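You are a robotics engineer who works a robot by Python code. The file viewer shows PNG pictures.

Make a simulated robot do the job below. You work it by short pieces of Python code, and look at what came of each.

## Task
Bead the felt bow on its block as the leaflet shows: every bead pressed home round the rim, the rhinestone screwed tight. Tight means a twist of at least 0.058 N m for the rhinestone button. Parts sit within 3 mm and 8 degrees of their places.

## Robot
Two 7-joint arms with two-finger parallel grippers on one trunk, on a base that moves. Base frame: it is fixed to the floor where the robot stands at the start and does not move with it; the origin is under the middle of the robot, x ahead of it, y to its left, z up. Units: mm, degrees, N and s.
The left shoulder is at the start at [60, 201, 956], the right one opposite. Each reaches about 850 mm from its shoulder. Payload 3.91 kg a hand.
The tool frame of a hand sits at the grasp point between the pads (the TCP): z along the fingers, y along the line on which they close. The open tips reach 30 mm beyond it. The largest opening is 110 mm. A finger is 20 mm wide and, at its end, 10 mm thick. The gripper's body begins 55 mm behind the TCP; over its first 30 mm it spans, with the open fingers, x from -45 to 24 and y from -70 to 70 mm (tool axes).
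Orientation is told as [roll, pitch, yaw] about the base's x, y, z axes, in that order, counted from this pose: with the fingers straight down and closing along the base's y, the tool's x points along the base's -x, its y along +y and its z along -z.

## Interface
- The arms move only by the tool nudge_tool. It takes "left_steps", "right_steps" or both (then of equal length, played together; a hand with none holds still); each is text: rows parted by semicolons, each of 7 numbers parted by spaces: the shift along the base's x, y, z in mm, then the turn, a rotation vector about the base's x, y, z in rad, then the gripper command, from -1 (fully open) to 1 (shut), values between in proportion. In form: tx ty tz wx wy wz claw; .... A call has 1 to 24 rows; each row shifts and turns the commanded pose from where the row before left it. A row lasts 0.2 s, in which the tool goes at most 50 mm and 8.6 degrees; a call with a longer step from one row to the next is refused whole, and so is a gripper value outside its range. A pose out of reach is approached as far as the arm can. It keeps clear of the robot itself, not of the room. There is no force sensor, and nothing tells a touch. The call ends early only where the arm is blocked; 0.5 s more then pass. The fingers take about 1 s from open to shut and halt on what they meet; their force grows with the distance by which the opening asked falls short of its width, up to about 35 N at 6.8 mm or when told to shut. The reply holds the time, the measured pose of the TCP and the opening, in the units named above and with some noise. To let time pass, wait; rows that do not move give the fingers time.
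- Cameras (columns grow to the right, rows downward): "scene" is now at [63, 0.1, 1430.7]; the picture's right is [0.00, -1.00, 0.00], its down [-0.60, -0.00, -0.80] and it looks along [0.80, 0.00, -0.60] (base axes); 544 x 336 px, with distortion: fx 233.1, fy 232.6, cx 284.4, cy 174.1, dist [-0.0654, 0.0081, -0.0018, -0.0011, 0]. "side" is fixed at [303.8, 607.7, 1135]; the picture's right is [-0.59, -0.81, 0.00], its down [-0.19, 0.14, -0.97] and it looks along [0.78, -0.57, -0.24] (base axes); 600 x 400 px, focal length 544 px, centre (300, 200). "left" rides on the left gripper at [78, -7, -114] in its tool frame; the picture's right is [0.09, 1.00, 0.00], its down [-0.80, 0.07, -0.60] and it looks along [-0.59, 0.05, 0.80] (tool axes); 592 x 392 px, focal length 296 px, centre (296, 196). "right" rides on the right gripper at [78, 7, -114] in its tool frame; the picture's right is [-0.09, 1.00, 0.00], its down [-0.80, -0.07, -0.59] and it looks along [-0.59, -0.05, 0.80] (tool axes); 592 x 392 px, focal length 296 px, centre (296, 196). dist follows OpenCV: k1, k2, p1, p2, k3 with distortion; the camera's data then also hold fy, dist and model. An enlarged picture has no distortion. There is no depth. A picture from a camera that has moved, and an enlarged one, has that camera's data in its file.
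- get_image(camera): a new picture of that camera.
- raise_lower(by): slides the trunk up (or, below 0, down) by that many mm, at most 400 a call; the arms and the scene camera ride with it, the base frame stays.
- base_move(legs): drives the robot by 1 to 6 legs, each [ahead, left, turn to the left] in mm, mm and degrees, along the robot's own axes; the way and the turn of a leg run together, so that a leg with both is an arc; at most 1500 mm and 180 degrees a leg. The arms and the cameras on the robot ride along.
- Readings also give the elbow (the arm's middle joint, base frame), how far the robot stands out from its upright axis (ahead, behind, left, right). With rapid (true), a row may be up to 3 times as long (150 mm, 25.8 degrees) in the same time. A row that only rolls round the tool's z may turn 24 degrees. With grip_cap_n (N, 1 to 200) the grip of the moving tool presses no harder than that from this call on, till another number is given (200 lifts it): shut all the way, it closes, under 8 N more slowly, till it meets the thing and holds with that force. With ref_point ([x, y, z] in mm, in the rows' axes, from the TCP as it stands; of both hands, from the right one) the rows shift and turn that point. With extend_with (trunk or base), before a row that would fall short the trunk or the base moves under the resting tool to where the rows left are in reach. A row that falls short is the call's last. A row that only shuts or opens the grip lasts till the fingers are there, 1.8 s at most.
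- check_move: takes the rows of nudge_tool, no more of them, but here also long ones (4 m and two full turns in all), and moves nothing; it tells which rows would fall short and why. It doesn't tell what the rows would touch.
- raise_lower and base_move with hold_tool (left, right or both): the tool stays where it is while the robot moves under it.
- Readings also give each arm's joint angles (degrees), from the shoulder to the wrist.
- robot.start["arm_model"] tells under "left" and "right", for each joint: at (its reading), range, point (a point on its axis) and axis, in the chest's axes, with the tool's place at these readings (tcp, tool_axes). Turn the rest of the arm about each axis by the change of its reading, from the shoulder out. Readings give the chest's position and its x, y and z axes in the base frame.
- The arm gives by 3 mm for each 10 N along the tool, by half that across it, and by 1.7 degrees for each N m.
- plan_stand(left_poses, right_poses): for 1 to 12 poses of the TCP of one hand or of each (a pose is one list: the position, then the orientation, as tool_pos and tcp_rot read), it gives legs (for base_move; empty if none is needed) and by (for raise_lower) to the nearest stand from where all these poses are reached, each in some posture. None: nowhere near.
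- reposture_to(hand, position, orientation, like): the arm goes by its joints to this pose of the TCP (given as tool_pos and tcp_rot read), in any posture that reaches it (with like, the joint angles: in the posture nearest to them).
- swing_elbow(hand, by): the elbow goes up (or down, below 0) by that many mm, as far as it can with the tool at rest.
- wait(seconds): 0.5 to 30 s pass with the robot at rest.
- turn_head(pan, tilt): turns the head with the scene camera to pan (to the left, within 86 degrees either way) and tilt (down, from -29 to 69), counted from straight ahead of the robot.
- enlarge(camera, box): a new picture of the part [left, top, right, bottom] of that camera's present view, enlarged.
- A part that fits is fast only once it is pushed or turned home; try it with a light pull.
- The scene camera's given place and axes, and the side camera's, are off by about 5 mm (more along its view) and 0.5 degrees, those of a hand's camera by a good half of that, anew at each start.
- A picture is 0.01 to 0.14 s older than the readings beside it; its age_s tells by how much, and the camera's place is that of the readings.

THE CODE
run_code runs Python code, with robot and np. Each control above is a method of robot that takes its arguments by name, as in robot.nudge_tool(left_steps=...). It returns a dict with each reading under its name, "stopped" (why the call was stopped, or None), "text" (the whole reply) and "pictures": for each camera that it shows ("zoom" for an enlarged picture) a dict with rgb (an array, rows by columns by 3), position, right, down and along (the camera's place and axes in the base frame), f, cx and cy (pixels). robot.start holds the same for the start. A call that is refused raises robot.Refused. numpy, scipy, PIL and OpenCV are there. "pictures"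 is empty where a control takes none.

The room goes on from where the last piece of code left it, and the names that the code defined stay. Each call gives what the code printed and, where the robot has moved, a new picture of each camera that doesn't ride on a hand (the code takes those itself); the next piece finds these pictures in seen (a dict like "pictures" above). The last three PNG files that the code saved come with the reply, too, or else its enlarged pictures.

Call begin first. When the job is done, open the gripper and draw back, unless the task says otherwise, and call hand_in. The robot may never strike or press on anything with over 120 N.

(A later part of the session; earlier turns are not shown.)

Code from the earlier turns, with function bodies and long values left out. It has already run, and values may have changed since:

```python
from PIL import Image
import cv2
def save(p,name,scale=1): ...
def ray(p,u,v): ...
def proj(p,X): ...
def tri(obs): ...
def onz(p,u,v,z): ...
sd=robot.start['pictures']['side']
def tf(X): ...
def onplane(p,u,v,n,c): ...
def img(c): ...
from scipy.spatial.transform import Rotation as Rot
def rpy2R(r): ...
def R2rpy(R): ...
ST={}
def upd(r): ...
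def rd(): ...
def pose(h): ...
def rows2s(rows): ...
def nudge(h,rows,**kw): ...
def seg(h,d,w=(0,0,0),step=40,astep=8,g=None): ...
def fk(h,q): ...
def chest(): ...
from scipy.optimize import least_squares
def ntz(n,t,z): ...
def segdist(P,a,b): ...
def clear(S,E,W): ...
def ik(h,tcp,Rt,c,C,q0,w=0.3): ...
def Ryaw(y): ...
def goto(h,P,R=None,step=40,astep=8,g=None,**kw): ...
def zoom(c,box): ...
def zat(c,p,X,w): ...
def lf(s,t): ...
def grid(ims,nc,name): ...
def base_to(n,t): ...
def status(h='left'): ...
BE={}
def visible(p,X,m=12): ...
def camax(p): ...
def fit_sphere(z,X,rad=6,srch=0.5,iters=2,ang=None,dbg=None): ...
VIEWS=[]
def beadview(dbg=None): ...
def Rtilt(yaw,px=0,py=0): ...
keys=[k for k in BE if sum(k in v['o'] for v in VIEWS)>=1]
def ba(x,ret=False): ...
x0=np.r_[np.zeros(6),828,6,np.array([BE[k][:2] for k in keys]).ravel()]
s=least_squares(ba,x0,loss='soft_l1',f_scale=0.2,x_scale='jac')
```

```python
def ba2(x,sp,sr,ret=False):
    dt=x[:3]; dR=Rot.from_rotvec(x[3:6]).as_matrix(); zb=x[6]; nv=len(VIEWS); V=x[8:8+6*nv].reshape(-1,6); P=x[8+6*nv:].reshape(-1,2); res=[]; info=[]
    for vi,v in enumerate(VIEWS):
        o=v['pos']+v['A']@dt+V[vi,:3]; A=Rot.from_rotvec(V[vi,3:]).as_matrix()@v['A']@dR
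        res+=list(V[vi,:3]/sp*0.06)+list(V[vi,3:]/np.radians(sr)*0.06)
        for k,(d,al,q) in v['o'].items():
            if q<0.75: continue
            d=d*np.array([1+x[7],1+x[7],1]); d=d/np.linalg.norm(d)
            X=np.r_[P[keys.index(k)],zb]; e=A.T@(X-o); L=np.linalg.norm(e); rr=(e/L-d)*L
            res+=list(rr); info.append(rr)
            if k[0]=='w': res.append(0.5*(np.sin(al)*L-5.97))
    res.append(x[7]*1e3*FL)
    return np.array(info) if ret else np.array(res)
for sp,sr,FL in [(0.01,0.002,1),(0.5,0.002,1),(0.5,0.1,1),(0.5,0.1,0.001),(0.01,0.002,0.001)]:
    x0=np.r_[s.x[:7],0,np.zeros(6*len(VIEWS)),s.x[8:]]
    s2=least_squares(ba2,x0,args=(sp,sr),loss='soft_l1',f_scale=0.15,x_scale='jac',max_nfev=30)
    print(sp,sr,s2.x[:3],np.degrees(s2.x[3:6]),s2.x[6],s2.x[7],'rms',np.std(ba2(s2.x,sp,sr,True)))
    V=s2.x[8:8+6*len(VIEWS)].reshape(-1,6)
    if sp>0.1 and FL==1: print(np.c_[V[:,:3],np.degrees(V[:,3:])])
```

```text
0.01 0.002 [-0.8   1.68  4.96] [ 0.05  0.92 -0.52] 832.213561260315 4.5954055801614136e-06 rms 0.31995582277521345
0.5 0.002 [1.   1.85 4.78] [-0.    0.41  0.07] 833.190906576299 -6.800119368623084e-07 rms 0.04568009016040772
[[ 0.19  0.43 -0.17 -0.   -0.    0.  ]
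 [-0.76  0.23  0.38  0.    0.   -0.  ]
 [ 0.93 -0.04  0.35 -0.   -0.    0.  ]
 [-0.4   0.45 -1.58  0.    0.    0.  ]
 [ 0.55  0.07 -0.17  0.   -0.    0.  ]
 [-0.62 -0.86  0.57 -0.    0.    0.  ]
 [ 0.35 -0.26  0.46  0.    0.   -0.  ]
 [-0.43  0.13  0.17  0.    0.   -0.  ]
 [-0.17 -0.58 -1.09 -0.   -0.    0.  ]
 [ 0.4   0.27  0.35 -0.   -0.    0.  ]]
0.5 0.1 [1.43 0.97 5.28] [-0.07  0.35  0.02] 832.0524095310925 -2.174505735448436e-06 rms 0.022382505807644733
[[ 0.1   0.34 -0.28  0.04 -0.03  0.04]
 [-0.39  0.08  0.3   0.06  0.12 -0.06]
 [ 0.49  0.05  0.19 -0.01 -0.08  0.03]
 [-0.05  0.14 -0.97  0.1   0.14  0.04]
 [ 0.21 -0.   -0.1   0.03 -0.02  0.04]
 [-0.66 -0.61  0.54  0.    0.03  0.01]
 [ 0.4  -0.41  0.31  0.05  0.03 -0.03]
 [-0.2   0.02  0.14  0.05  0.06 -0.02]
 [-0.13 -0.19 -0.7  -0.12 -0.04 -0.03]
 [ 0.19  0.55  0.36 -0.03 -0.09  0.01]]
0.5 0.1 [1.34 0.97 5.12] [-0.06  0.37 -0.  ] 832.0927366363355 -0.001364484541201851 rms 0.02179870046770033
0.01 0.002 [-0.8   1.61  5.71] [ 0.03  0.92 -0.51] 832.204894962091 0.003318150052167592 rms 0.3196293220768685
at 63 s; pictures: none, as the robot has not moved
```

```python
x0=np.r_[s.x[:7],0,np.zeros(6*len(VIEWS)),s.x[8:]]
s2=least_squares(ba2,x0,args=(0.5,0.1),loss='soft_l1',f_scale=0.15,x_scale='jac',max_nfev=30)
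CDT=s2.x[:3].copy(); CDR=Rot.from_rotvec(s2.x[3:6]).as_matrix()
for k,xy in zip(keys,s2.x[8+6*len(VIEWS):].reshape(-1,2)): BE[k]=np.r_[xy,s2.x[6]]; print(k,tf(BE[k]))
def corr(p):
    q=dict(p); A=camax(p); q['position']=np.array(p['position'])+A@CDT; A=A@CDR
    U,_,Vt=np.linalg.svd(A); A=U@Vt
    q['right'],q['down'],q['along']=A.T; q['raw']=(np.array(p['position']),camax(p)); return q
def limg(): return corr(img('left'))
def lz(p,X,w=99):
    z=zat('left',p,X,w)
    for k in('position','right','down','along'): z[k]=p[k]
    return z
r=goto('left',ntz(700,-480,950),Ryaw(47.2-90)); upd(robot.wait(seconds=0.5)); status()
p=limg(); P,R=pose('left'); print(R.T@(p['position']-P))
zl=lz(p,P+R@[0,-55,20]); zr=lz(p,P+R@[0,55,20]); zs1=zat('side',sd,P,100)
def mark(z,pts,col=(255,0,0),r=2):
    I=np.ascontiguousarray(z['rgb'].copy() if isinstance(z,dict) else z)
    for X in pts:
        u,v=proj(z,X); cv2.circle(I,(int(round((u-.5)*16)),int(round((v-.5)*16))),r*16,col,1,cv2.LINE_AA,4)
    return I
pts=[P+R@[x,y,30] for x in(-10,10) for y in(-55,55,-65,65)]
r=nudge('left',[[0,0,0,0,0,0,0.72]]); print(ST['left_width']); p2=limg(); z2=lz(p2,P+R@[0,0,20]); w=ST['left_width']/2
grid([mark(zl,pts),mark(zr,pts),zs1['rgb'],mark(z2,[P+R@[x,y,30] for x in(-10,10) for y in(-w,w)])],2,'a.png'); save(p2,'b.png',2)
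```

```text
w0 [ 575.91 -592.91  832.09]
w1 [ 575.43 -487.71  832.09]
w2 [ 595.79 -337.17  832.09]
w3 [ 730.28 -608.58  832.09]
w4 [ 767.69 -605.77  832.09]
w5 [ 752.04 -569.79  832.09]
b0 [ 583.61 -553.05  832.09]
b1 [ 607.33 -466.17  832.09]
b2 [ 625.27 -516.74  832.09]
b3 [ 691.81 -413.09  832.09]
b4 [ 717.59 -418.98  832.09]
b5 [ 723.18 -459.93  832.09]
b6 [ 794.36 -615.64  832.09]
b7 [ 706.51 -342.14  832.09]
left ntz [ 700.83 -479.1   949.4 ] rpy [0.1, 0.4, -42.4] w 109.9 q [-49.9, -42.9, -87.0, 104.0, -62.2, 73.0, -67.7] elb [ 422.79 -367.97 1246.97] {'leaf': 180, 'shelf': 162, 'wall': 205}
[  74.77   -4.87 -109.82]
15.0
at 68 s; pictures: scene, side, a.png, b.png
```

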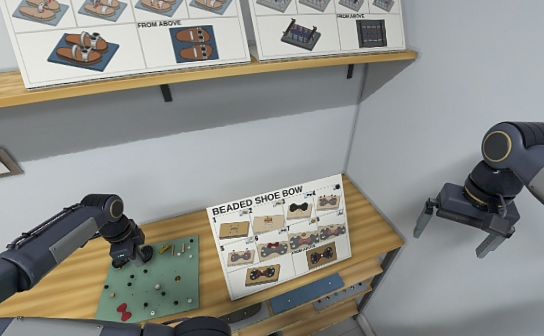

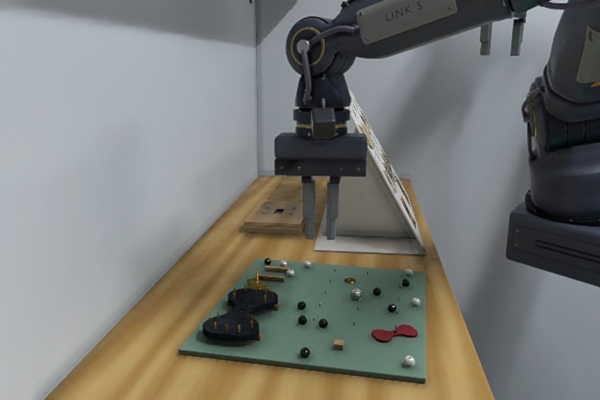

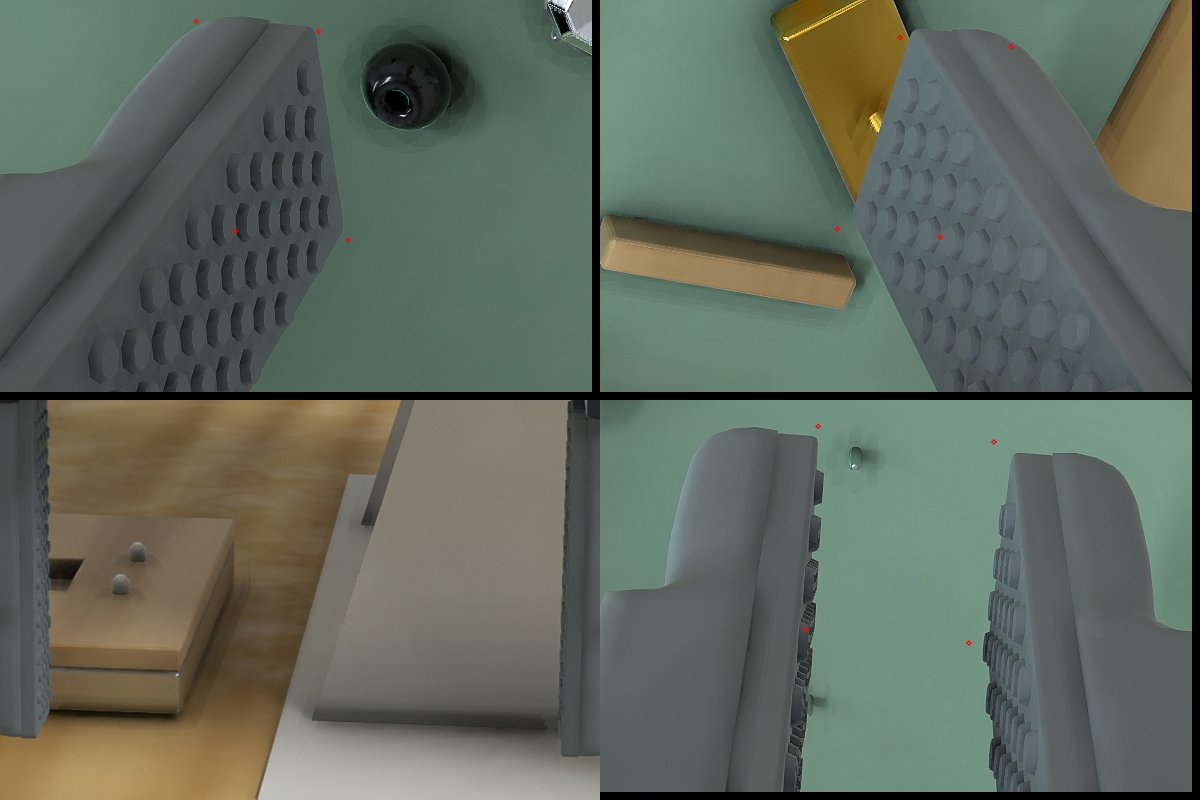

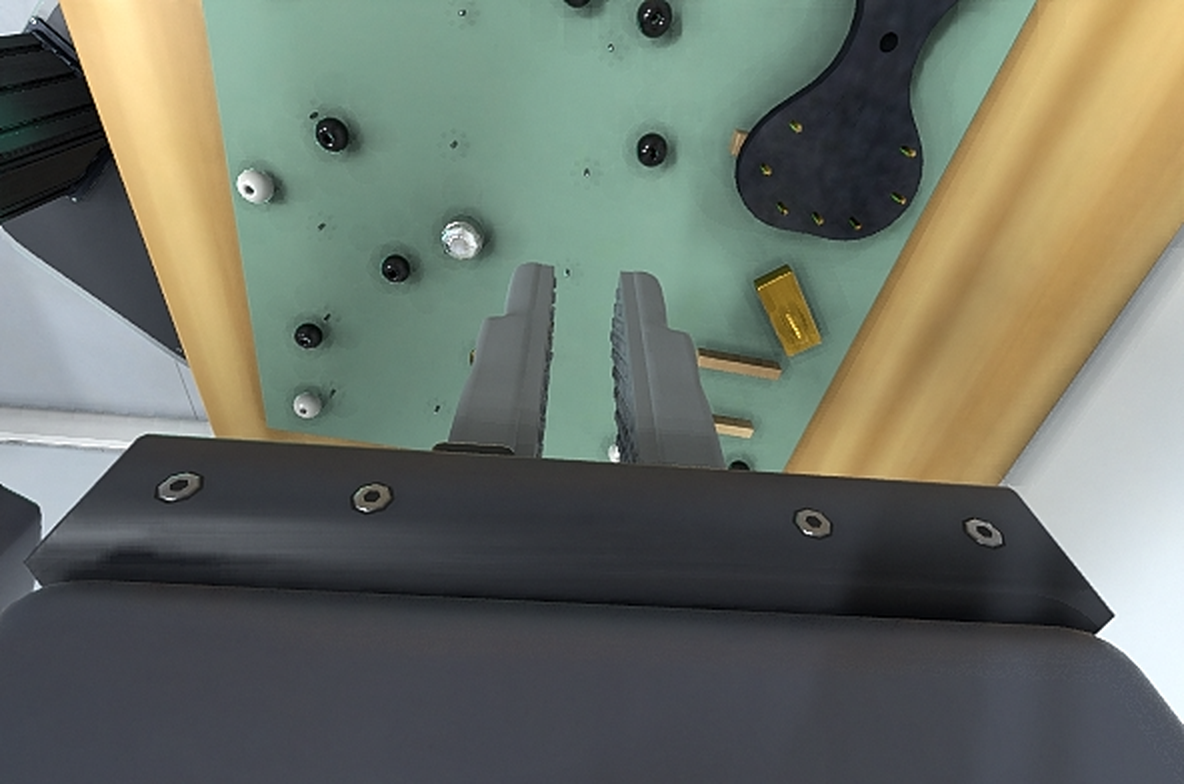

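```python
# nominal camera mount in tool frame
al_=np.mean([v['tool'][1].T@v['A'] for v in VIEWS],0); U,_,Vt=np.linalg.svd(al_); MA=U@Vt; print(np.round(MA.T,4).tolist())
MP=np.array([78.,-7,-114])
def hand(p):
    o,A=p['raw']; U,_,Vt=np.linalg.svd(A@MA.T); R=U@Vt; return o-R@MP,R
Ph,Rh=hand(p); Ph2,Rh2=hand(p2)
def ff(x):
    x0,y0,z0,dl,a,rz=x; res=[]
    for z,(Pq,Rq),sx,y,uv in [(zl,(Ph,Rh),1,-54.95,(318,27)),(zl,(Ph,Rh),-1,-54.95,(344,230)),(zr,(Ph,Rh),1,54.95,(310,29)),(zr,(Ph,Rh),-1,54.95,(252,206)),(z2,(Ph2,Rh2),1,-7.5,(218,36)),(z2,(Ph2,Rh2),1,7.5,(414,53))]:
        res+=list(proj(z,Pq+Rq@[x0+sx*a+rz*y,y0+y+np.sign(y)*dl-rz*sx*a,z0])-uv)
    return res
s3=least_squares(ff,[0,0,30,.7,9.5,0]); print(s3.x,np.degrees(s3.x[5]),s3.fun)
CB=onz(p2,889/2,42/2,845); CL=onz(p2,787/2,311/2,835); print(tf(CB),tf(CL))
r=nudge('left',[[0,0,0,0,0,0,-1]])
r=goto('left',ntz(800,-490,905),Ryaw(47.2-90)); upd(robot.wait(seconds=0.5)); status()
pA=limg(); save(pA,'a.png',2); zA=lz(pA,CL); save(zA,'b.png',2)
```

```text
[[0.0879, 0.9961, -0.0003], [-0.802, 0.0706, -0.5931], [-0.5908, 0.0524, 0.8051]]
[ 0.25  0.29 30.76  0.95  9.5   0.01] 0.31970596570778154 [-1.08  1.88  2.21 -3.24  0.98 -2.25 -0.03  3.14 -1.02  1.04 -0.91 -0.55]
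[ 791.49 -417.71  845.  ] [ 791.76 -518.75  835.  ]
left ntz [ 800.1  -488.43  906.6 ] rpy [0.2, 0.4, -43.0] w 109.3 q [-73.4, -50.6, -101.6, 85.0, -68.3, 75.2, -68.7] elb [ 516.36 -380.24 1190.35] {'leaf': 186, 'shelf': 179, 'wall': 107}
at 71 s; pictures: scene, side, a.png, b.png
```

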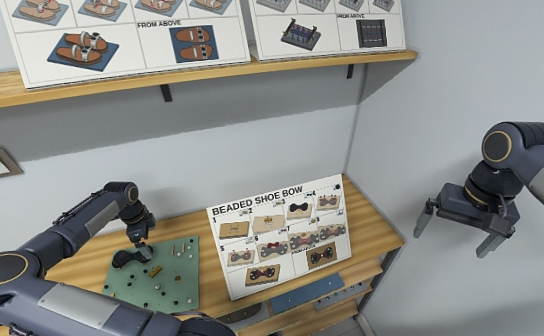

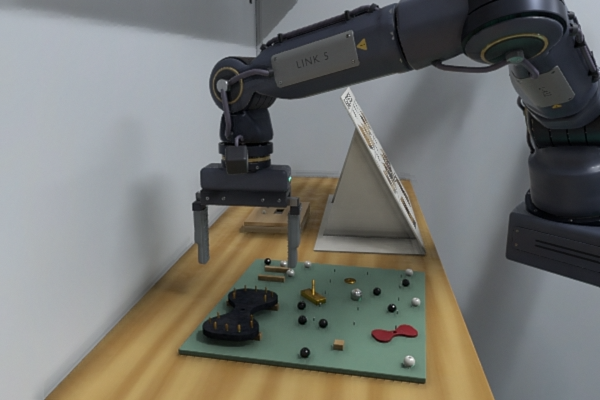

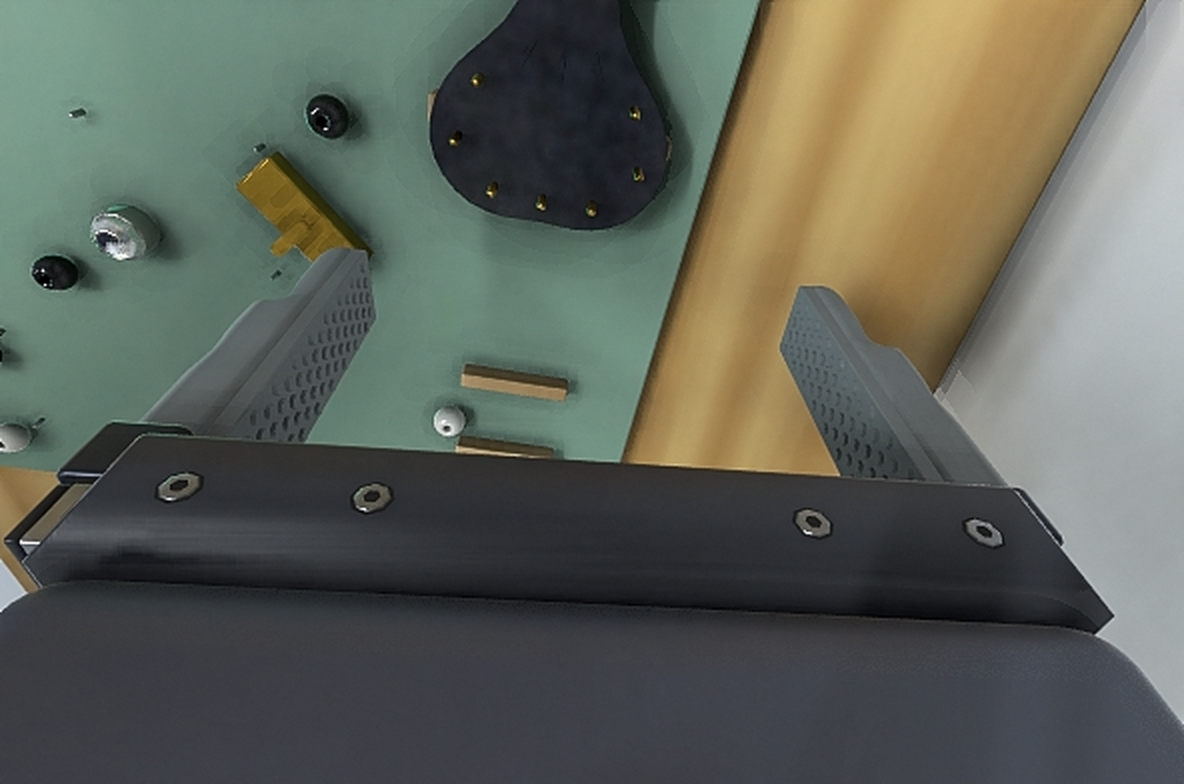

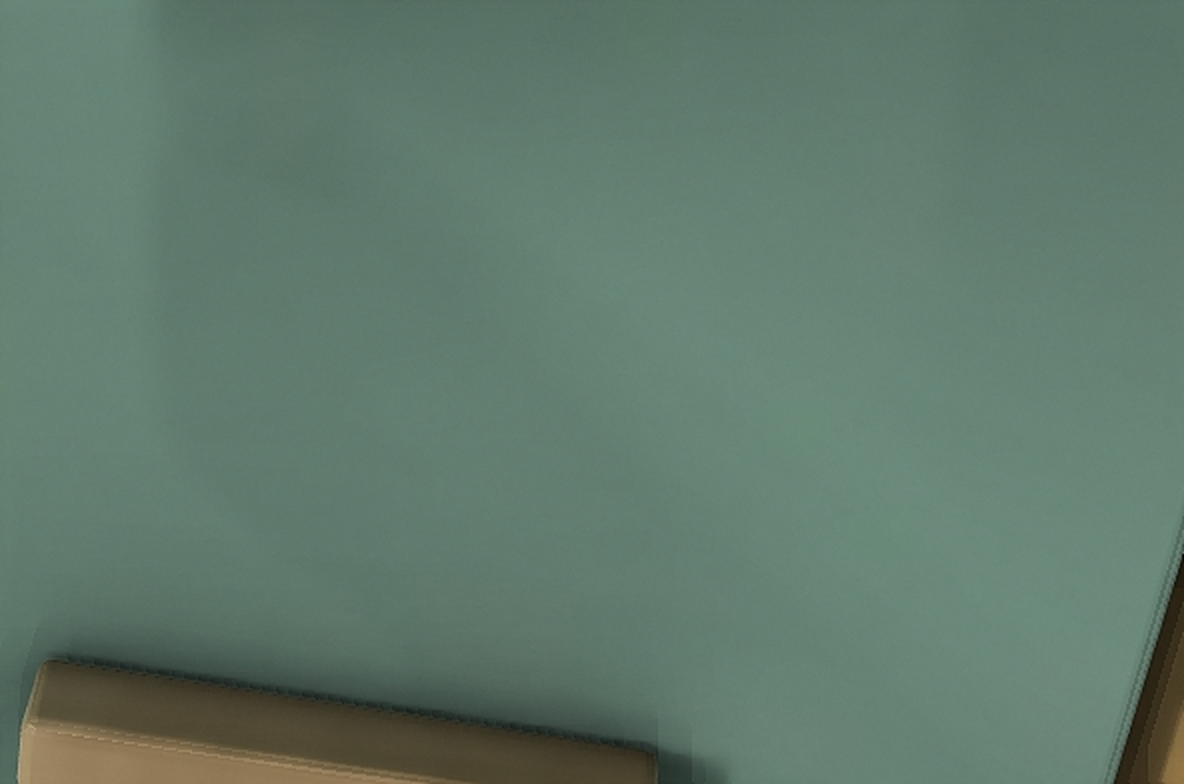

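```python
print(r['text'])
r=goto('left',ntz(760,-490,960)); 
r=goto('left',ntz(660,-490,1020),Ryaw(47.2)); upd(robot.wait(seconds=0.5)); status()
p=limg(); I=mark(p,list(BE.values()),r=9); Image.fromarray(I).resize((1184,784),Image.LANCZOS).save('a.png')
save(zoom('side',[170,230,440,400]),'b.png',2)
```

```text
time: 70.5
left_tool_pos: [901.8, 254.7, 906.9]
left_tcp_rot: [0.2, 0.4, -43.0]
left_width: 109.3
left_joint angles: [-73.4, -50.5, -101.6, 85.1, -68.2, 75.2, -68.6]
left_elbow: [629.9, 119.2, 1192.6]
right_tool_pos: [1077.0, -533.7, 1186.9]
right_tcp_rot: [0.0, 0.2, 1.3]
right_width: 109.9
right_joint angles: [-14.4, 13.7, 10.8, 85.1, -20.5, 90.4, 26.6]
right_elbow: [801.6, -684.8, 1390.3]
left joints allow a turn about the tool's z of: [100.0, -260.0]
trunk travel left (down, up): [-520.0, 70.0]
robot x, y, heading: [653.2, -388.7, 1.3]
stands out: [468.0, 287.0, 710.0, 369.0]
chest position: [657.2, -389.4, 1075.0]
chest axes: [[0.9997, 0.0224, -0.0008], [-0.0224, 0.9997, -0.001], [0.0008, 0.0011, 1.0]]
head pan, tilt: [24.9, 40.0]
left ntz [ 661.3 -489.4 1019. ] rpy [-0.2, 0.0, 47.1] w 109.3 q [-24.1, -22.3, -73.6, 107.8, -37.1, 65.9, 6.2] elb [ 376.83 -455.71 1351.16] {'leaf': 204, 'shelf': 111, 'wall': 245}
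at 75 s; pictures: scene, side, a.png, b.png
```

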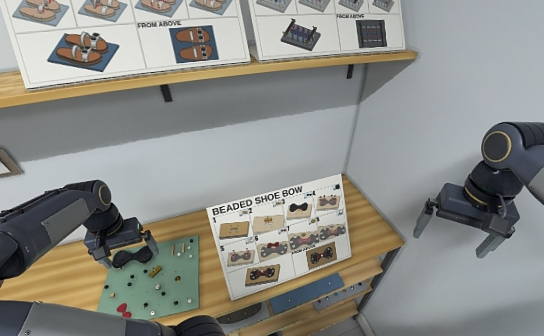

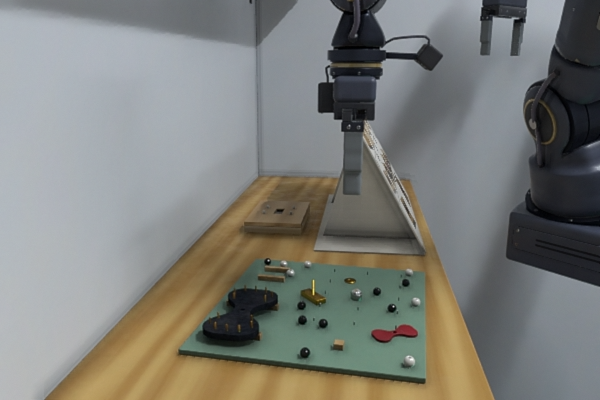

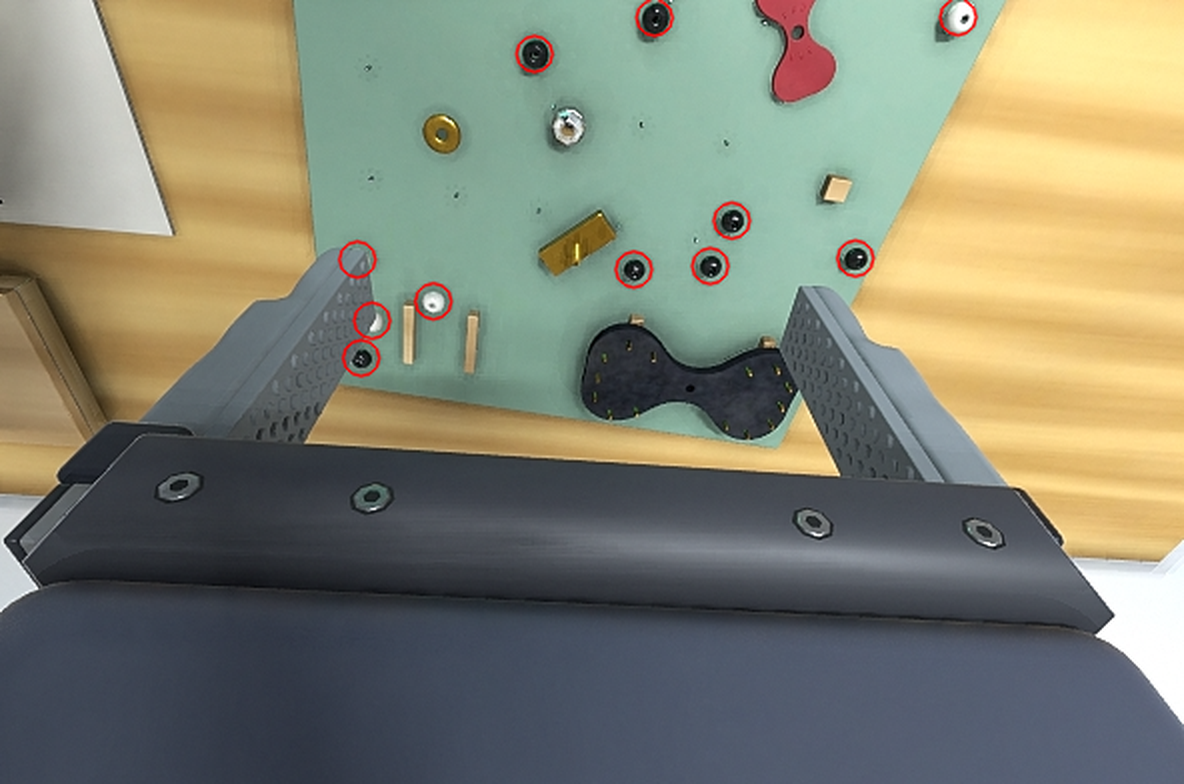

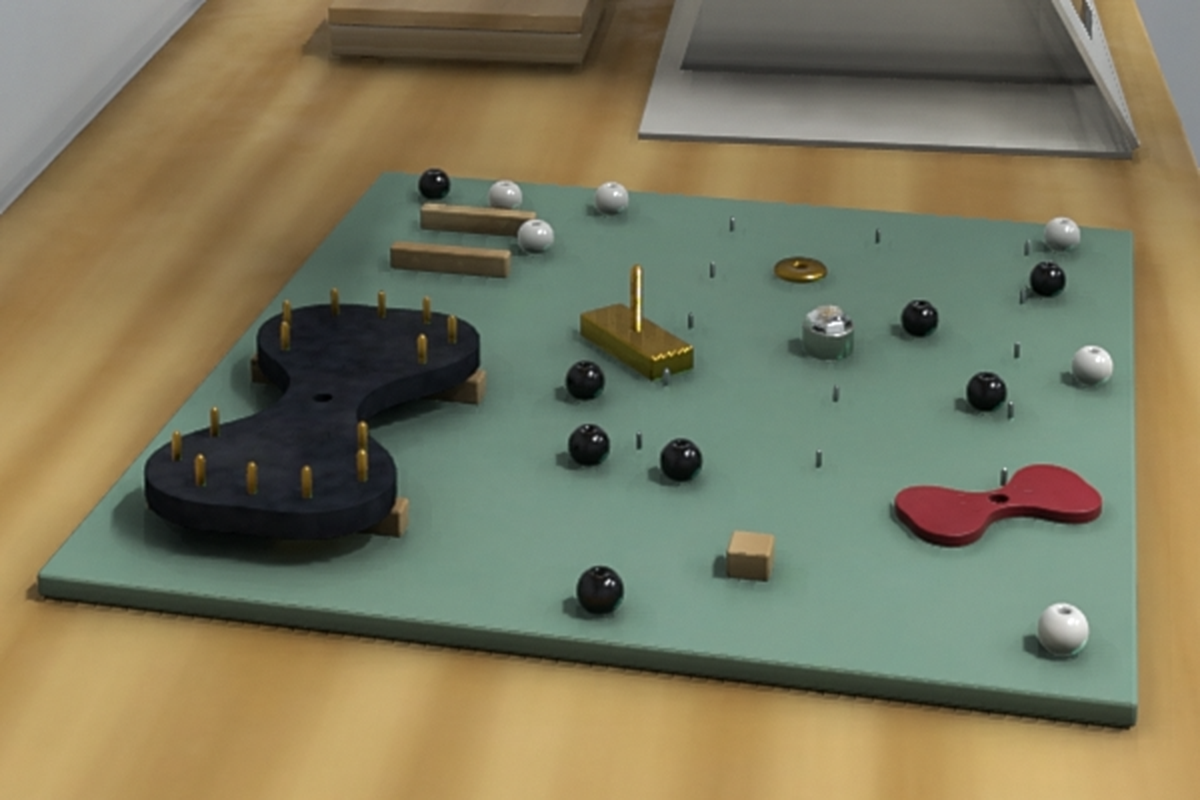

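```python
r=goto('left',ntz(815,-560,970),Ryaw(-42.8)); status()
for t in (-640,-700,-760):
    r=goto('left',ntz(815,t,960),Ryaw(-42.8)); status()
upd(robot.wait(seconds=0.5)); p=limg(); save(p,'a.png',2)
```

```text
left ntz [ 814.51 -563.    970.9 ] rpy [0.1, -0.6, -42.9] w 109.3 q [-81.9, -44.3, -99.7, 83.2, -62.2, 81.3, -62.2] elb [ 540.52 -414.44 1221.87] {'leaf': 159, 'shelf': 124, 'wall': 92}
left ntz [ 814.38 -638.22  960.3 ] rpy [-0.3, 0.1, -42.6] w 109.3 q [-92.9, -45.0, -103.4, 85.6, -63.9, 81.0, -50.9] elb [ 574.85 -444.43 1217.39] {'leaf': 110, 'shelf': 116, 'wall': 90}
left ntz [ 817.21 -698.97  960.  ] rpy [0.4, 0.6, -42.6] w 109.3 q [-102.7, -46.6, -106.4, 85.0, -65.7, 81.5, -43.2] elb [ 603.04 -475.99 1210.76] {'leaf': 84, 'shelf': 117, 'wall': 90}
left ntz [ 815.16 -761.52  961.4 ] rpy [-0.2, -0.2, -42.8] w 109.3 q [-112.1, -48.7, -108.4, 82.6, -66.1, 83.2, -37.1] elb [ 626.04 -512.7  1204.61] {'leaf': 72, 'shelf': 129, 'wall': 92}
at 81 s; pictures: scene, side, a.png
```

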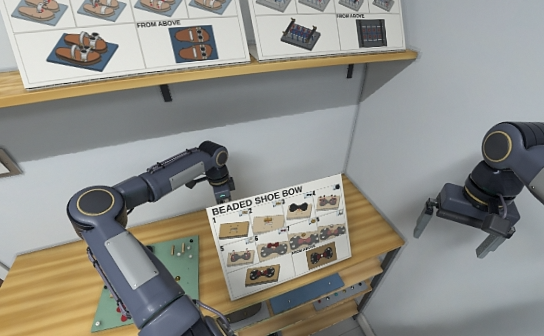

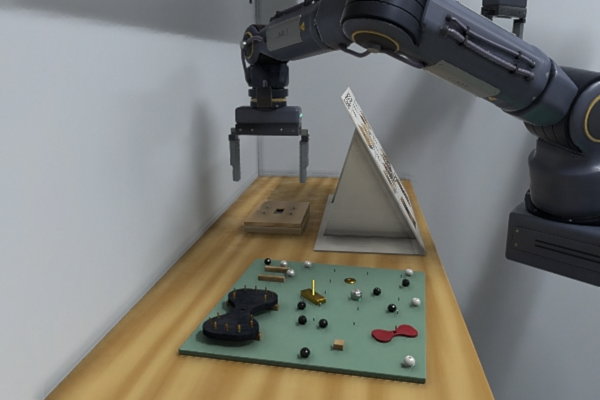

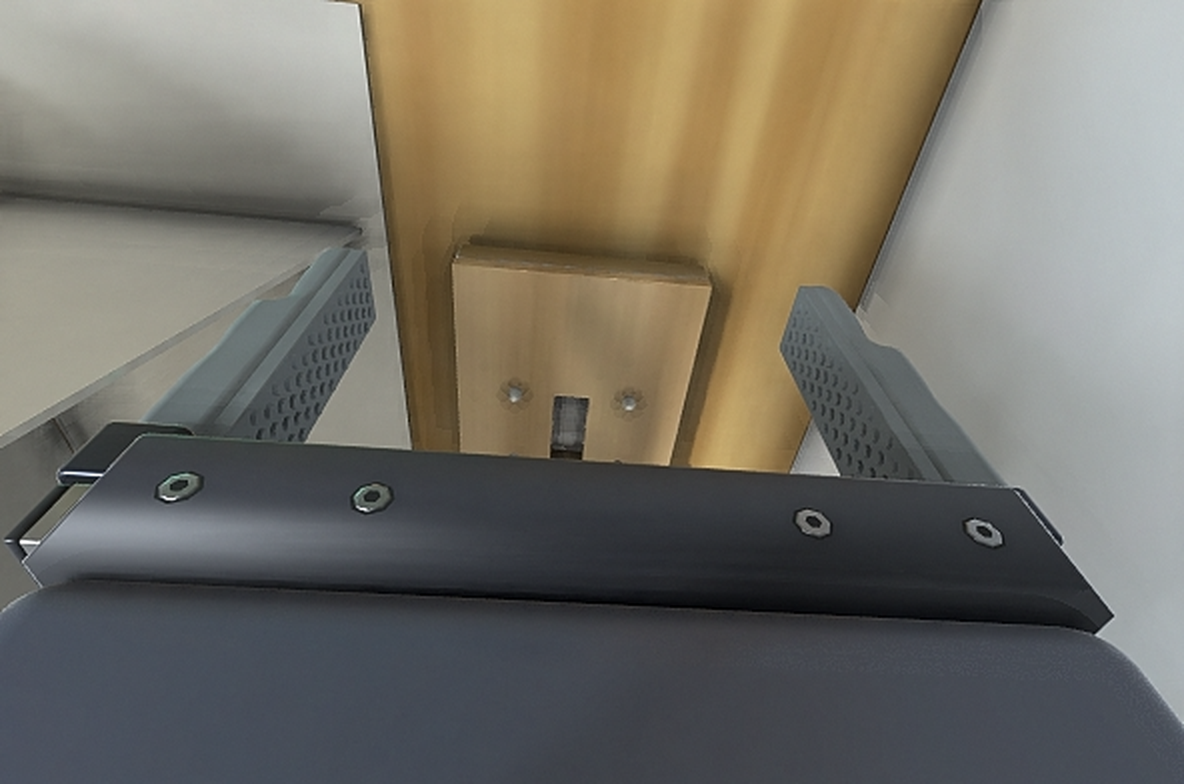

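```python
c,C=chest()
def ikj(h,tcp,Rt,c,C,q0,j1):
    tl=C.T@(tcp-c); Rl=C.T@Rt
    def f(q):
        t,Rm,_,_=fk(h,np.r_[j1,q]); return np.r_[t-tl,200*Rot.from_matrix(Rm@Rl.T).as_rotvec()]
    s=least_squares(f,q0[1:]); return np.r_[j1,s.x],np.linalg.norm(s.fun)
qn=np.array(ST['left_joint angles'])
for P in [(815,-810,880),(815,-867,880),(815,-925,880)]:
  for j1 in (-105,-115,-125,-135,-145,-155,-170):
    q,e=ikj('left',ntz(*P),Ryaw(-42.8),c,C,qn,j1); _,_,pts,_=fk('left',q); pts=pts@C.T+c
    print(P,np.round(q),round(e),np.round(tf(pts[3])),clear(pts[1],pts[3],pts[5]))
for uv in [(454,260),(712,285),(553,397),(588,399),(513,393),(628,402)]: print(tf(onz(p,uv[0]/2,uv[1]/2,843)))
```

```text
(815, -810, 880) [-105.  -75.  -90.   92.  -94.   87.  -28.] 42 [ 639. -484. 1052.] {'leaf': 12, 'shelf': 215, 'wall': 118}
(815, -810, 880) [-115.  -77.  -90.   81.  -97.   97.  -29.] 2 [ 663. -538. 1045.] {'leaf': 11, 'shelf': 218, 'wall': 91}
(815, -810, 880) [-125.  -52. -129.   81.  -64.   69.  -34.] 0 [ 651. -569. 1196.] {'leaf': 28, 'shelf': 131, 'wall': 90}
(815, -810, 880) [-135.  -45. -148.   81.  -49.   60.  -41.] 0 [ 638. -605. 1240.] {'leaf': 41, 'shelf': 101, 'wall': 90}
(815, -810, 880) [-145.  -42. -165.   81.  -36.   55.  -48.] 0 [ 625. -640. 1265.] {'leaf': 45, 'shelf': 92, 'wall': 90}
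(815, -810, 880) [-155.  -42. -181.   81.  -23.   51.  -56.] 0 [ 613. -674. 1281.] {'leaf': 46, 'shelf': 92, 'wall': 90}
(815, -810, 880) [-170.  -44. -205.   81.   -1.   49.  -71.] 0 [ 594. -732. 1291.] {'leaf': 44, 'shelf': 104, 'wall': 90}
(815, -867, 880) [-105.  -76.  -90.   95.  -95.   80.  -25.] 77 [ 639. -486. 1042.] {'leaf': 1, 'shelf': 234, 'wall': 136}
(815, -867, 880) [-115.  -78.  -90.   86.  -97.   90.  -25.] 37 [ 662. -539. 1037.] {'leaf': 2, 'shelf': 234, 'wall': 112}
(815, -867, 880) [-125.  -72. -101.   75.  -89.   91.  -26.] 0 [ 678. -587. 1082.] {'leaf': -7, 'shelf': 224, 'wall': 90}
(815, -867, 880) [-135.  -55. -133.   75.  -62.   70.  -32.] 0 [ 662. -617. 1192.] {'leaf': 29, 'shelf': 130, 'wall': 90}
(815, -867, 880) [-145.  -49. -153.   75.  -46.   61.  -38.] 0 [ 644. -652. 1234.] {'leaf': 41, 'shelf': 102, 'wall': 90}
(815, -867, 880) [-155.  -47. -171.   75.  -31.   56.  -46.] 0 [ 628. -687. 1259.] {'leaf': 43, 'shelf': 95, 'wall': 90}
(815, -867, 880) [-170.  -47. -197.   75.   -8.   52.  -60.] 0 [ 602. -744. 1276.] {'leaf': 42, 'shelf': 104, 'wall': 90}
(815, -925, 880) [-105.  -79.  -90.   98.  -98.   73.  -22.] 115 [ 638. -488. 1026.] {'leaf': -4, 'shelf': 253, 'wall': 151}
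(815, -925, 880) [-115.  -80.  -90.   89.  -99.   83.  -22.] 74 [ 662. -541. 1026.] {'leaf': -2, 'shelf': 244, 'wall': 129}
(815, -925, 880) [-125.  -81.  -90.   78. -100.   93.  -23.] 33 [ 676. -598. 1029.] {'leaf': -5, 'shelf': 235, 'wall': 109}
(815, -925, 880) [-135.  -73. -106.   67.  -87.   89.  -25.] 0 [ 683. -642. 1091.] {'leaf': -25, 'shelf': 220, 'wall': 90}
(815, -925, 880) [-145.  -58. -138.   67.  -59.   71.  -30.] 0 [ 665. -670. 1185.] {'leaf': 28, 'shelf': 135, 'wall': 90}
(815, -925, 880) [-155.  -53. -160.   67.  -41.   63.  -38.] 0 [ 644. -705. 1225.] {'leaf': 38, 'shelf': 109, 'wall': 90}
(815, -925, 880) [-170.  -52. -188.   67.  -15.   57.  -51.] 0 [ 611. -760. 1254.] {'leaf': 38, 'shelf': 110, 'wall': 90}
[ 762.9  -794.97  843.  ]
[ 871.67 -796.88  843.  ]
[ 807.19 -862.74  843.  ]
[ 824.25 -862.49  843.  ]
[ 787.8  -861.98  843.  ]
[ 843.92 -862.64  843.  ]
at 81 s; pictures: none, as the robot has not moved
```

```python
r=goto('left',ntz(815,-560,970),Ryaw(-42.8)); status()
r=goto('left',ntz(640,-500,990),Ryaw(30)); status()
c,C=chest(); qn=np.array(ST['left_joint angles'])
for j1 in (-40,-20,0,20,40,60,80,100,120):
    q,e=ikj('left',ntz(640,-500,990),Ryaw(30),c,C,np.r_[j1,0,j1-55,110,-20,50,-20],j1); _,_,pts,_=fk('left',q); pts=pts@C.T+c
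    print(np.round(q),round(e),np.round(tf(pts[3])),clear(pts[1],pts[3],pts[5]))
```

```text
left ntz [ 815.7  -561.49  968.9 ] rpy [0.1, -0.1, -43.0] w 109.3 q [-82.2, -44.4, -100.0, 83.2, -62.6, 81.3, -62.2] elb [ 541.82 -415.25 1221.48] {'leaf': 157, 'shelf': 125, 'wall': 91}
left ntz [ 639.26 -497.68  988.9 ] rpy [-0.1, -0.1, 30.2] w 109.3 q [-24.3, -26.2, -73.7, 114.8, -43.1, 62.4, -5.1] elb [ 367.59 -438.84 1339.82] {'leaf': 184, 'shelf': 147, 'wall': 267}
[ -40.    7. -114.  115.    1.   49.  -45.] 0 [ 433. -611. 1401.] {'leaf': 180, 'shelf': 141, 'wall': 265}
[-20. -19. -75. 115. -35.  57. -12.] 0 [ 379. -475. 1364.] {'leaf': 180, 'shelf': 147, 'wall': 265}
[  0.  -7. -64. 115. -19.  51. -27.] 0 [ 401. -540. 1391.] {'leaf': 180, 'shelf': 145, 'wall': 265}
[ 20.  -4. -47. 115. -14.  50. -31.] 0 [ 408. -558. 1396.] {'leaf': 180, 'shelf': 144, 'wall': 265}
[ 40.  -3. -28. 115. -12.  50. -33.] 0 [ 412. -566. 1397.] {'leaf': 180, 'shelf': 144, 'wall': 265}
[ 60.  -3.  -9. 115. -10.  49. -35.] 0 [ 414. -572. 1398.] {'leaf': 180, 'shelf': 143, 'wall': 265}
[ 80.  -3.  11. 115.  -9.  49. -36.] 0 [ 416. -577. 1399.] {'leaf': 180, 'shelf': 143, 'wall': 265}
[100.  -3.  30. 115.  -7.  49. -38.] 0 [ 419. -583. 1399.] {'leaf': 180, 'shelf': 143, 'wall': 265}
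[120.  -4.  48. 115.  -4.  49. -40.] 0 [ 423. -591. 1400.] {'leaf': 180, 'shelf': 142, 'wall': 265}
at 85 s; pictures: scene, side
```

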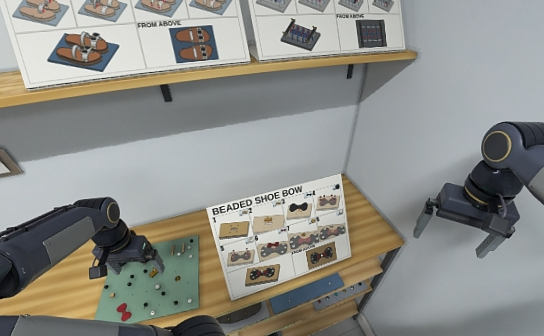

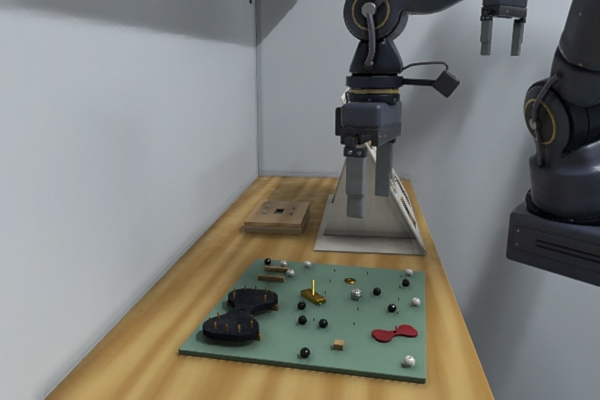

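```python
r=upd(robot.swing_elbow(hand='left',by=50)); status()
r=upd(robot.reposture_to(hand='left',position=[float(x) for x in ntz(645,-500,995)],orientation=[0,0,30],like=[70,-1,1,114,-10,50,-35])); status(); print(r['text'])
```

```text
left ntz [ 639.25 -497.82  988.9 ] rpy [-0.1, 0.1, 30.0] w 109.3 q [-10.1, -10.7, -72.0, 114.6, -24.2, 52.8, -22.4] elb [ 391.29 -519.34 1383.59] {'leaf': 183, 'shelf': 147, 'wall': 266}
left ntz [ 645.4 -499.9  995.6] rpy [0.1, 0.0, 29.9] w 109.3 q [60.6, -2.9, -7.8, 113.7, -9.9, 50.7, -34.9] elb [ 412.22 -573.02 1397.18] {'leaf': 182, 'shelf': 139, 'wall': 262}
time: 89.5
left_tool_pos: [805.3, 133.9, 995.6]
left_tcp_rot: [0.1, 0.0, 29.9]
left_width: 109.3
left_joint angles: [60.6, -2.9, -7.8, 113.7, -9.9, 50.7, -34.9]
left_elbow: [702.2, -87.9, 1398.7]
right_tool_pos: [1077.3, -533.8, 1186.8]
right_tcp_rot: [0.0, 0.2, 1.3]
right_width: 109.9
right_joint angles: [-14.4, 13.8, 10.9, 85.1, -20.6, 90.3, 26.7]
right_elbow: [799.4, -680.6, 1389.9]
trunk travel left (down, up): [-520.0, 70.0]
robot x, y, heading: [653.2, -388.7, 1.3]
stands out: [468.0, 287.0, 587.0, 369.0]
chest position: [657.3, -391.2, 1074.9]
chest axes: [[0.9997, 0.0224, -0.001], [-0.0224, 0.9997, -0.0006], [0.0009, 0.0006, 1.0]]
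head pan, tilt: [24.9, 40.0]
at 90 s; pictures: scene, side
```

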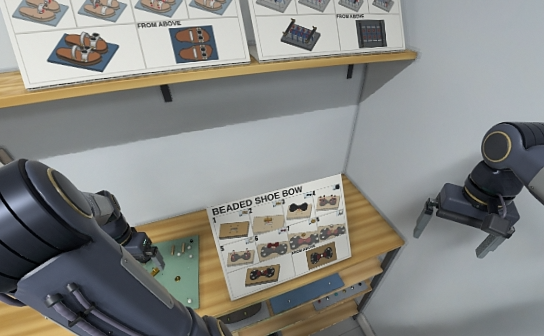

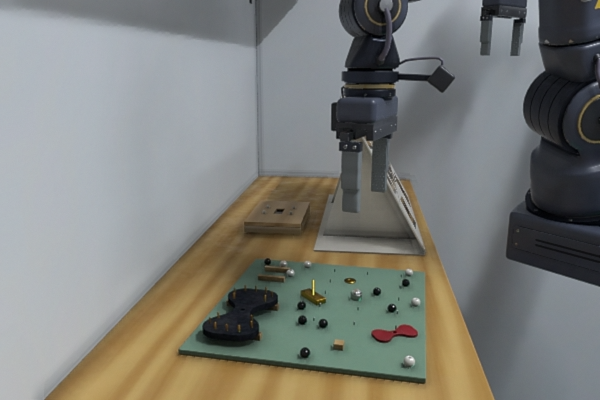

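```python
def clr():
    c,C=chest(); _,_,pts,_=fk('left',ST['left_joint angles']); pts=pts@C.T+c; return clear(pts[1],pts[3],pts[5])
r=goto('left',ntz(760,-540,960),Ryaw(-42.8)); status()
for n,t in ((815,-620),(815,-700),(815,-760),(815,-820),(815,-867)):
    r=goto('left',ntz(n,t,950),Ryaw(-42.8)); status()
    if min(clr().values())<35: break
upd(robot.wait(seconds=0.5)); p=limg(); save(p,'a.png',2)
```

```text
left ntz [ 761.05 -537.95  958.9 ] rpy [-0.1, -0.3, -42.9] w 109.3 q [57.4, 15.7, 0.1, 95.4, -13.3, 52.7, -94.9] elb [ 512.07 -557.32 1354.06] {'leaf': 144, 'shelf': 97, 'wall': 146}
left ntz [ 812.09 -623.98  948.3 ] rpy [0.0, 0.3, -42.7] w 109.3 q [45.9, 24.3, 1.3, 86.9, -18.2, 55.7, -80.1] elb [ 556.5  -580.94 1329.9 ] {'leaf': 105, 'shelf': 83, 'wall': 94}
left ntz [ 815.5  -699.33  949.9 ] rpy [0.1, 0.4, -42.7] w 109.3 q [36.6, 27.3, 1.8, 85.5, -21.0, 57.2, -69.1] elb [ 570.2  -607.18 1325.59] {'leaf': 89, 'shelf': 79, 'wall': 90}
left ntz [ 815.29 -760.04  952.4 ] rpy [-0.1, -0.6, -42.7] w 109.3 q [30.1, 30.5, 2.6, 82.8, -21.7, 58.8, -62.0] elb [ 580.24 -630.82 1319.22] {'leaf': 90, 'shelf': 78, 'wall': 89}
left ntz [ 816.26 -819.51  951.1 ] rpy [0.0, 0.1, -42.7] w 109.3 q [23.3, 35.4, 2.6, 77.9, -23.2, 61.0, -54.9] elb [ 592.5  -663.01 1307.4 ] {'leaf': 88, 'shelf': 80, 'wall': 88}
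left ntz [ 817.05 -868.8   949.7 ] rpy [-0.1, 0.0, -43.0] w 109.3 q [18.7, 40.2, 2.9, 72.4, -23.6, 63.5, -51.0] elb [ 601.88 -691.42 1293.68] {'leaf': 86, 'shelf': 85, 'wall': 87}
at 97 s; pictures: scene, side, a.png
```

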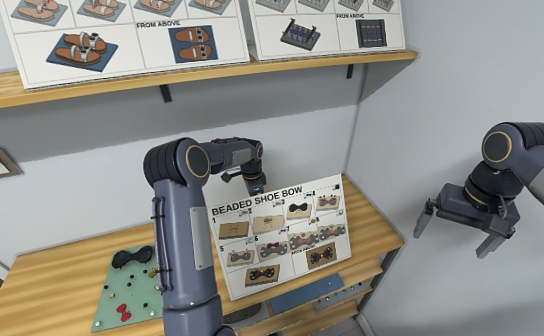

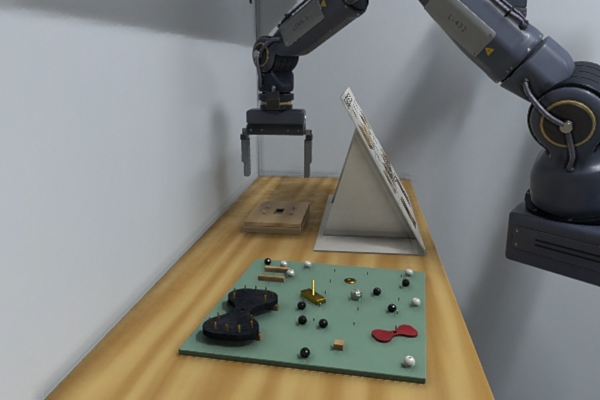

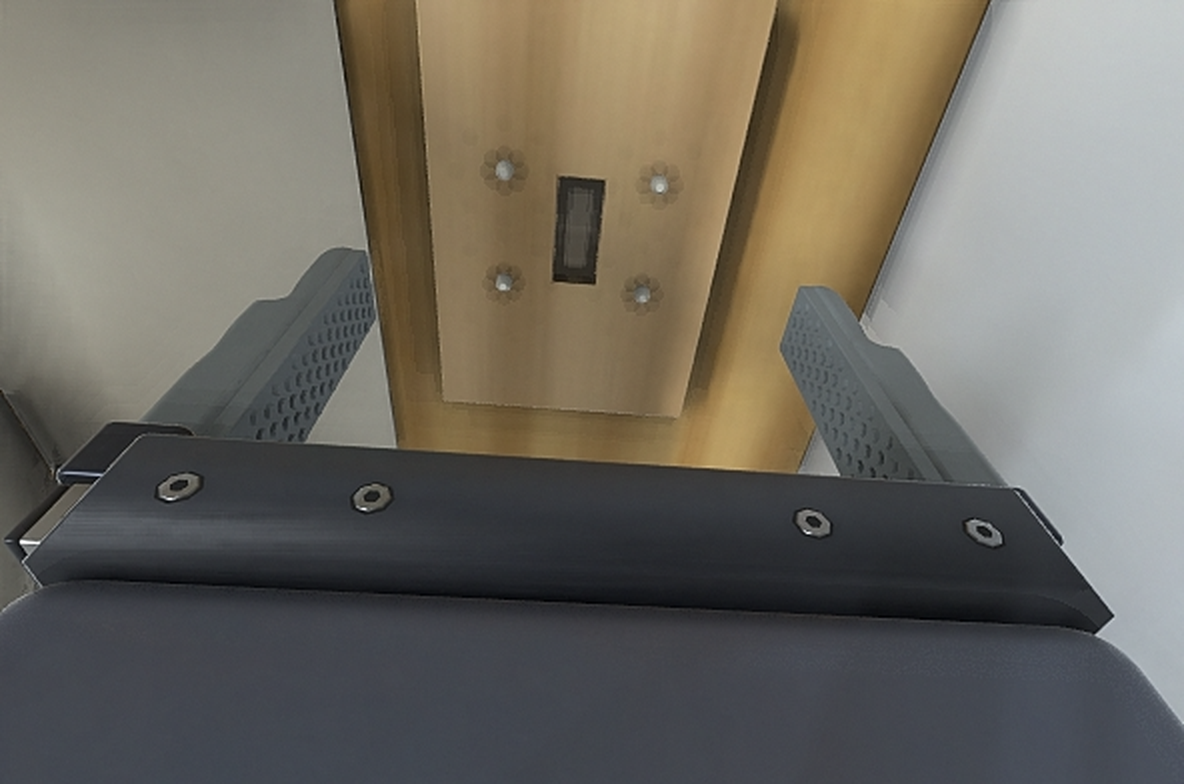

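```python
SL=ntz(816,-883,843)
def settle(): upd(robot.wait(seconds=0.5))
BV=[]
for n,t,z_ in ((817,-935,915),(816,-850,895)):
    r=goto('left',ntz(n,t,z_),Ryaw(-42.8)); settle(); status()
    p=limg(); z=lz(p,SL,170); BV.append((p,z))
save(BV[0][1],'a.png',2); save(BV[1][1],'b.png',2)
```

```text
left ntz [ 813.99 -935.55  917.7 ] rpy [0.0, 0.2, -42.8] w 109.3 q [14.1, 49.3, 4.0, 65.1, -25.5, 63.7, -44.5] elb [ 616.64 -735.79 1260.89] {'leaf': 60, 'shelf': 102, 'wall': 92}
left ntz [ 815.03 -846.    888.9 ] rpy [0.0, 0.2, -42.8] w 109.3 q [23.1, 43.3, 3.1, 77.3, -25.8, 54.7, -50.7] elb [ 617.64 -685.35 1275.13] {'leaf': 50, 'shelf': 92, 'wall': 90}
at 100 s; pictures: scene, side, a.png, b.png
```

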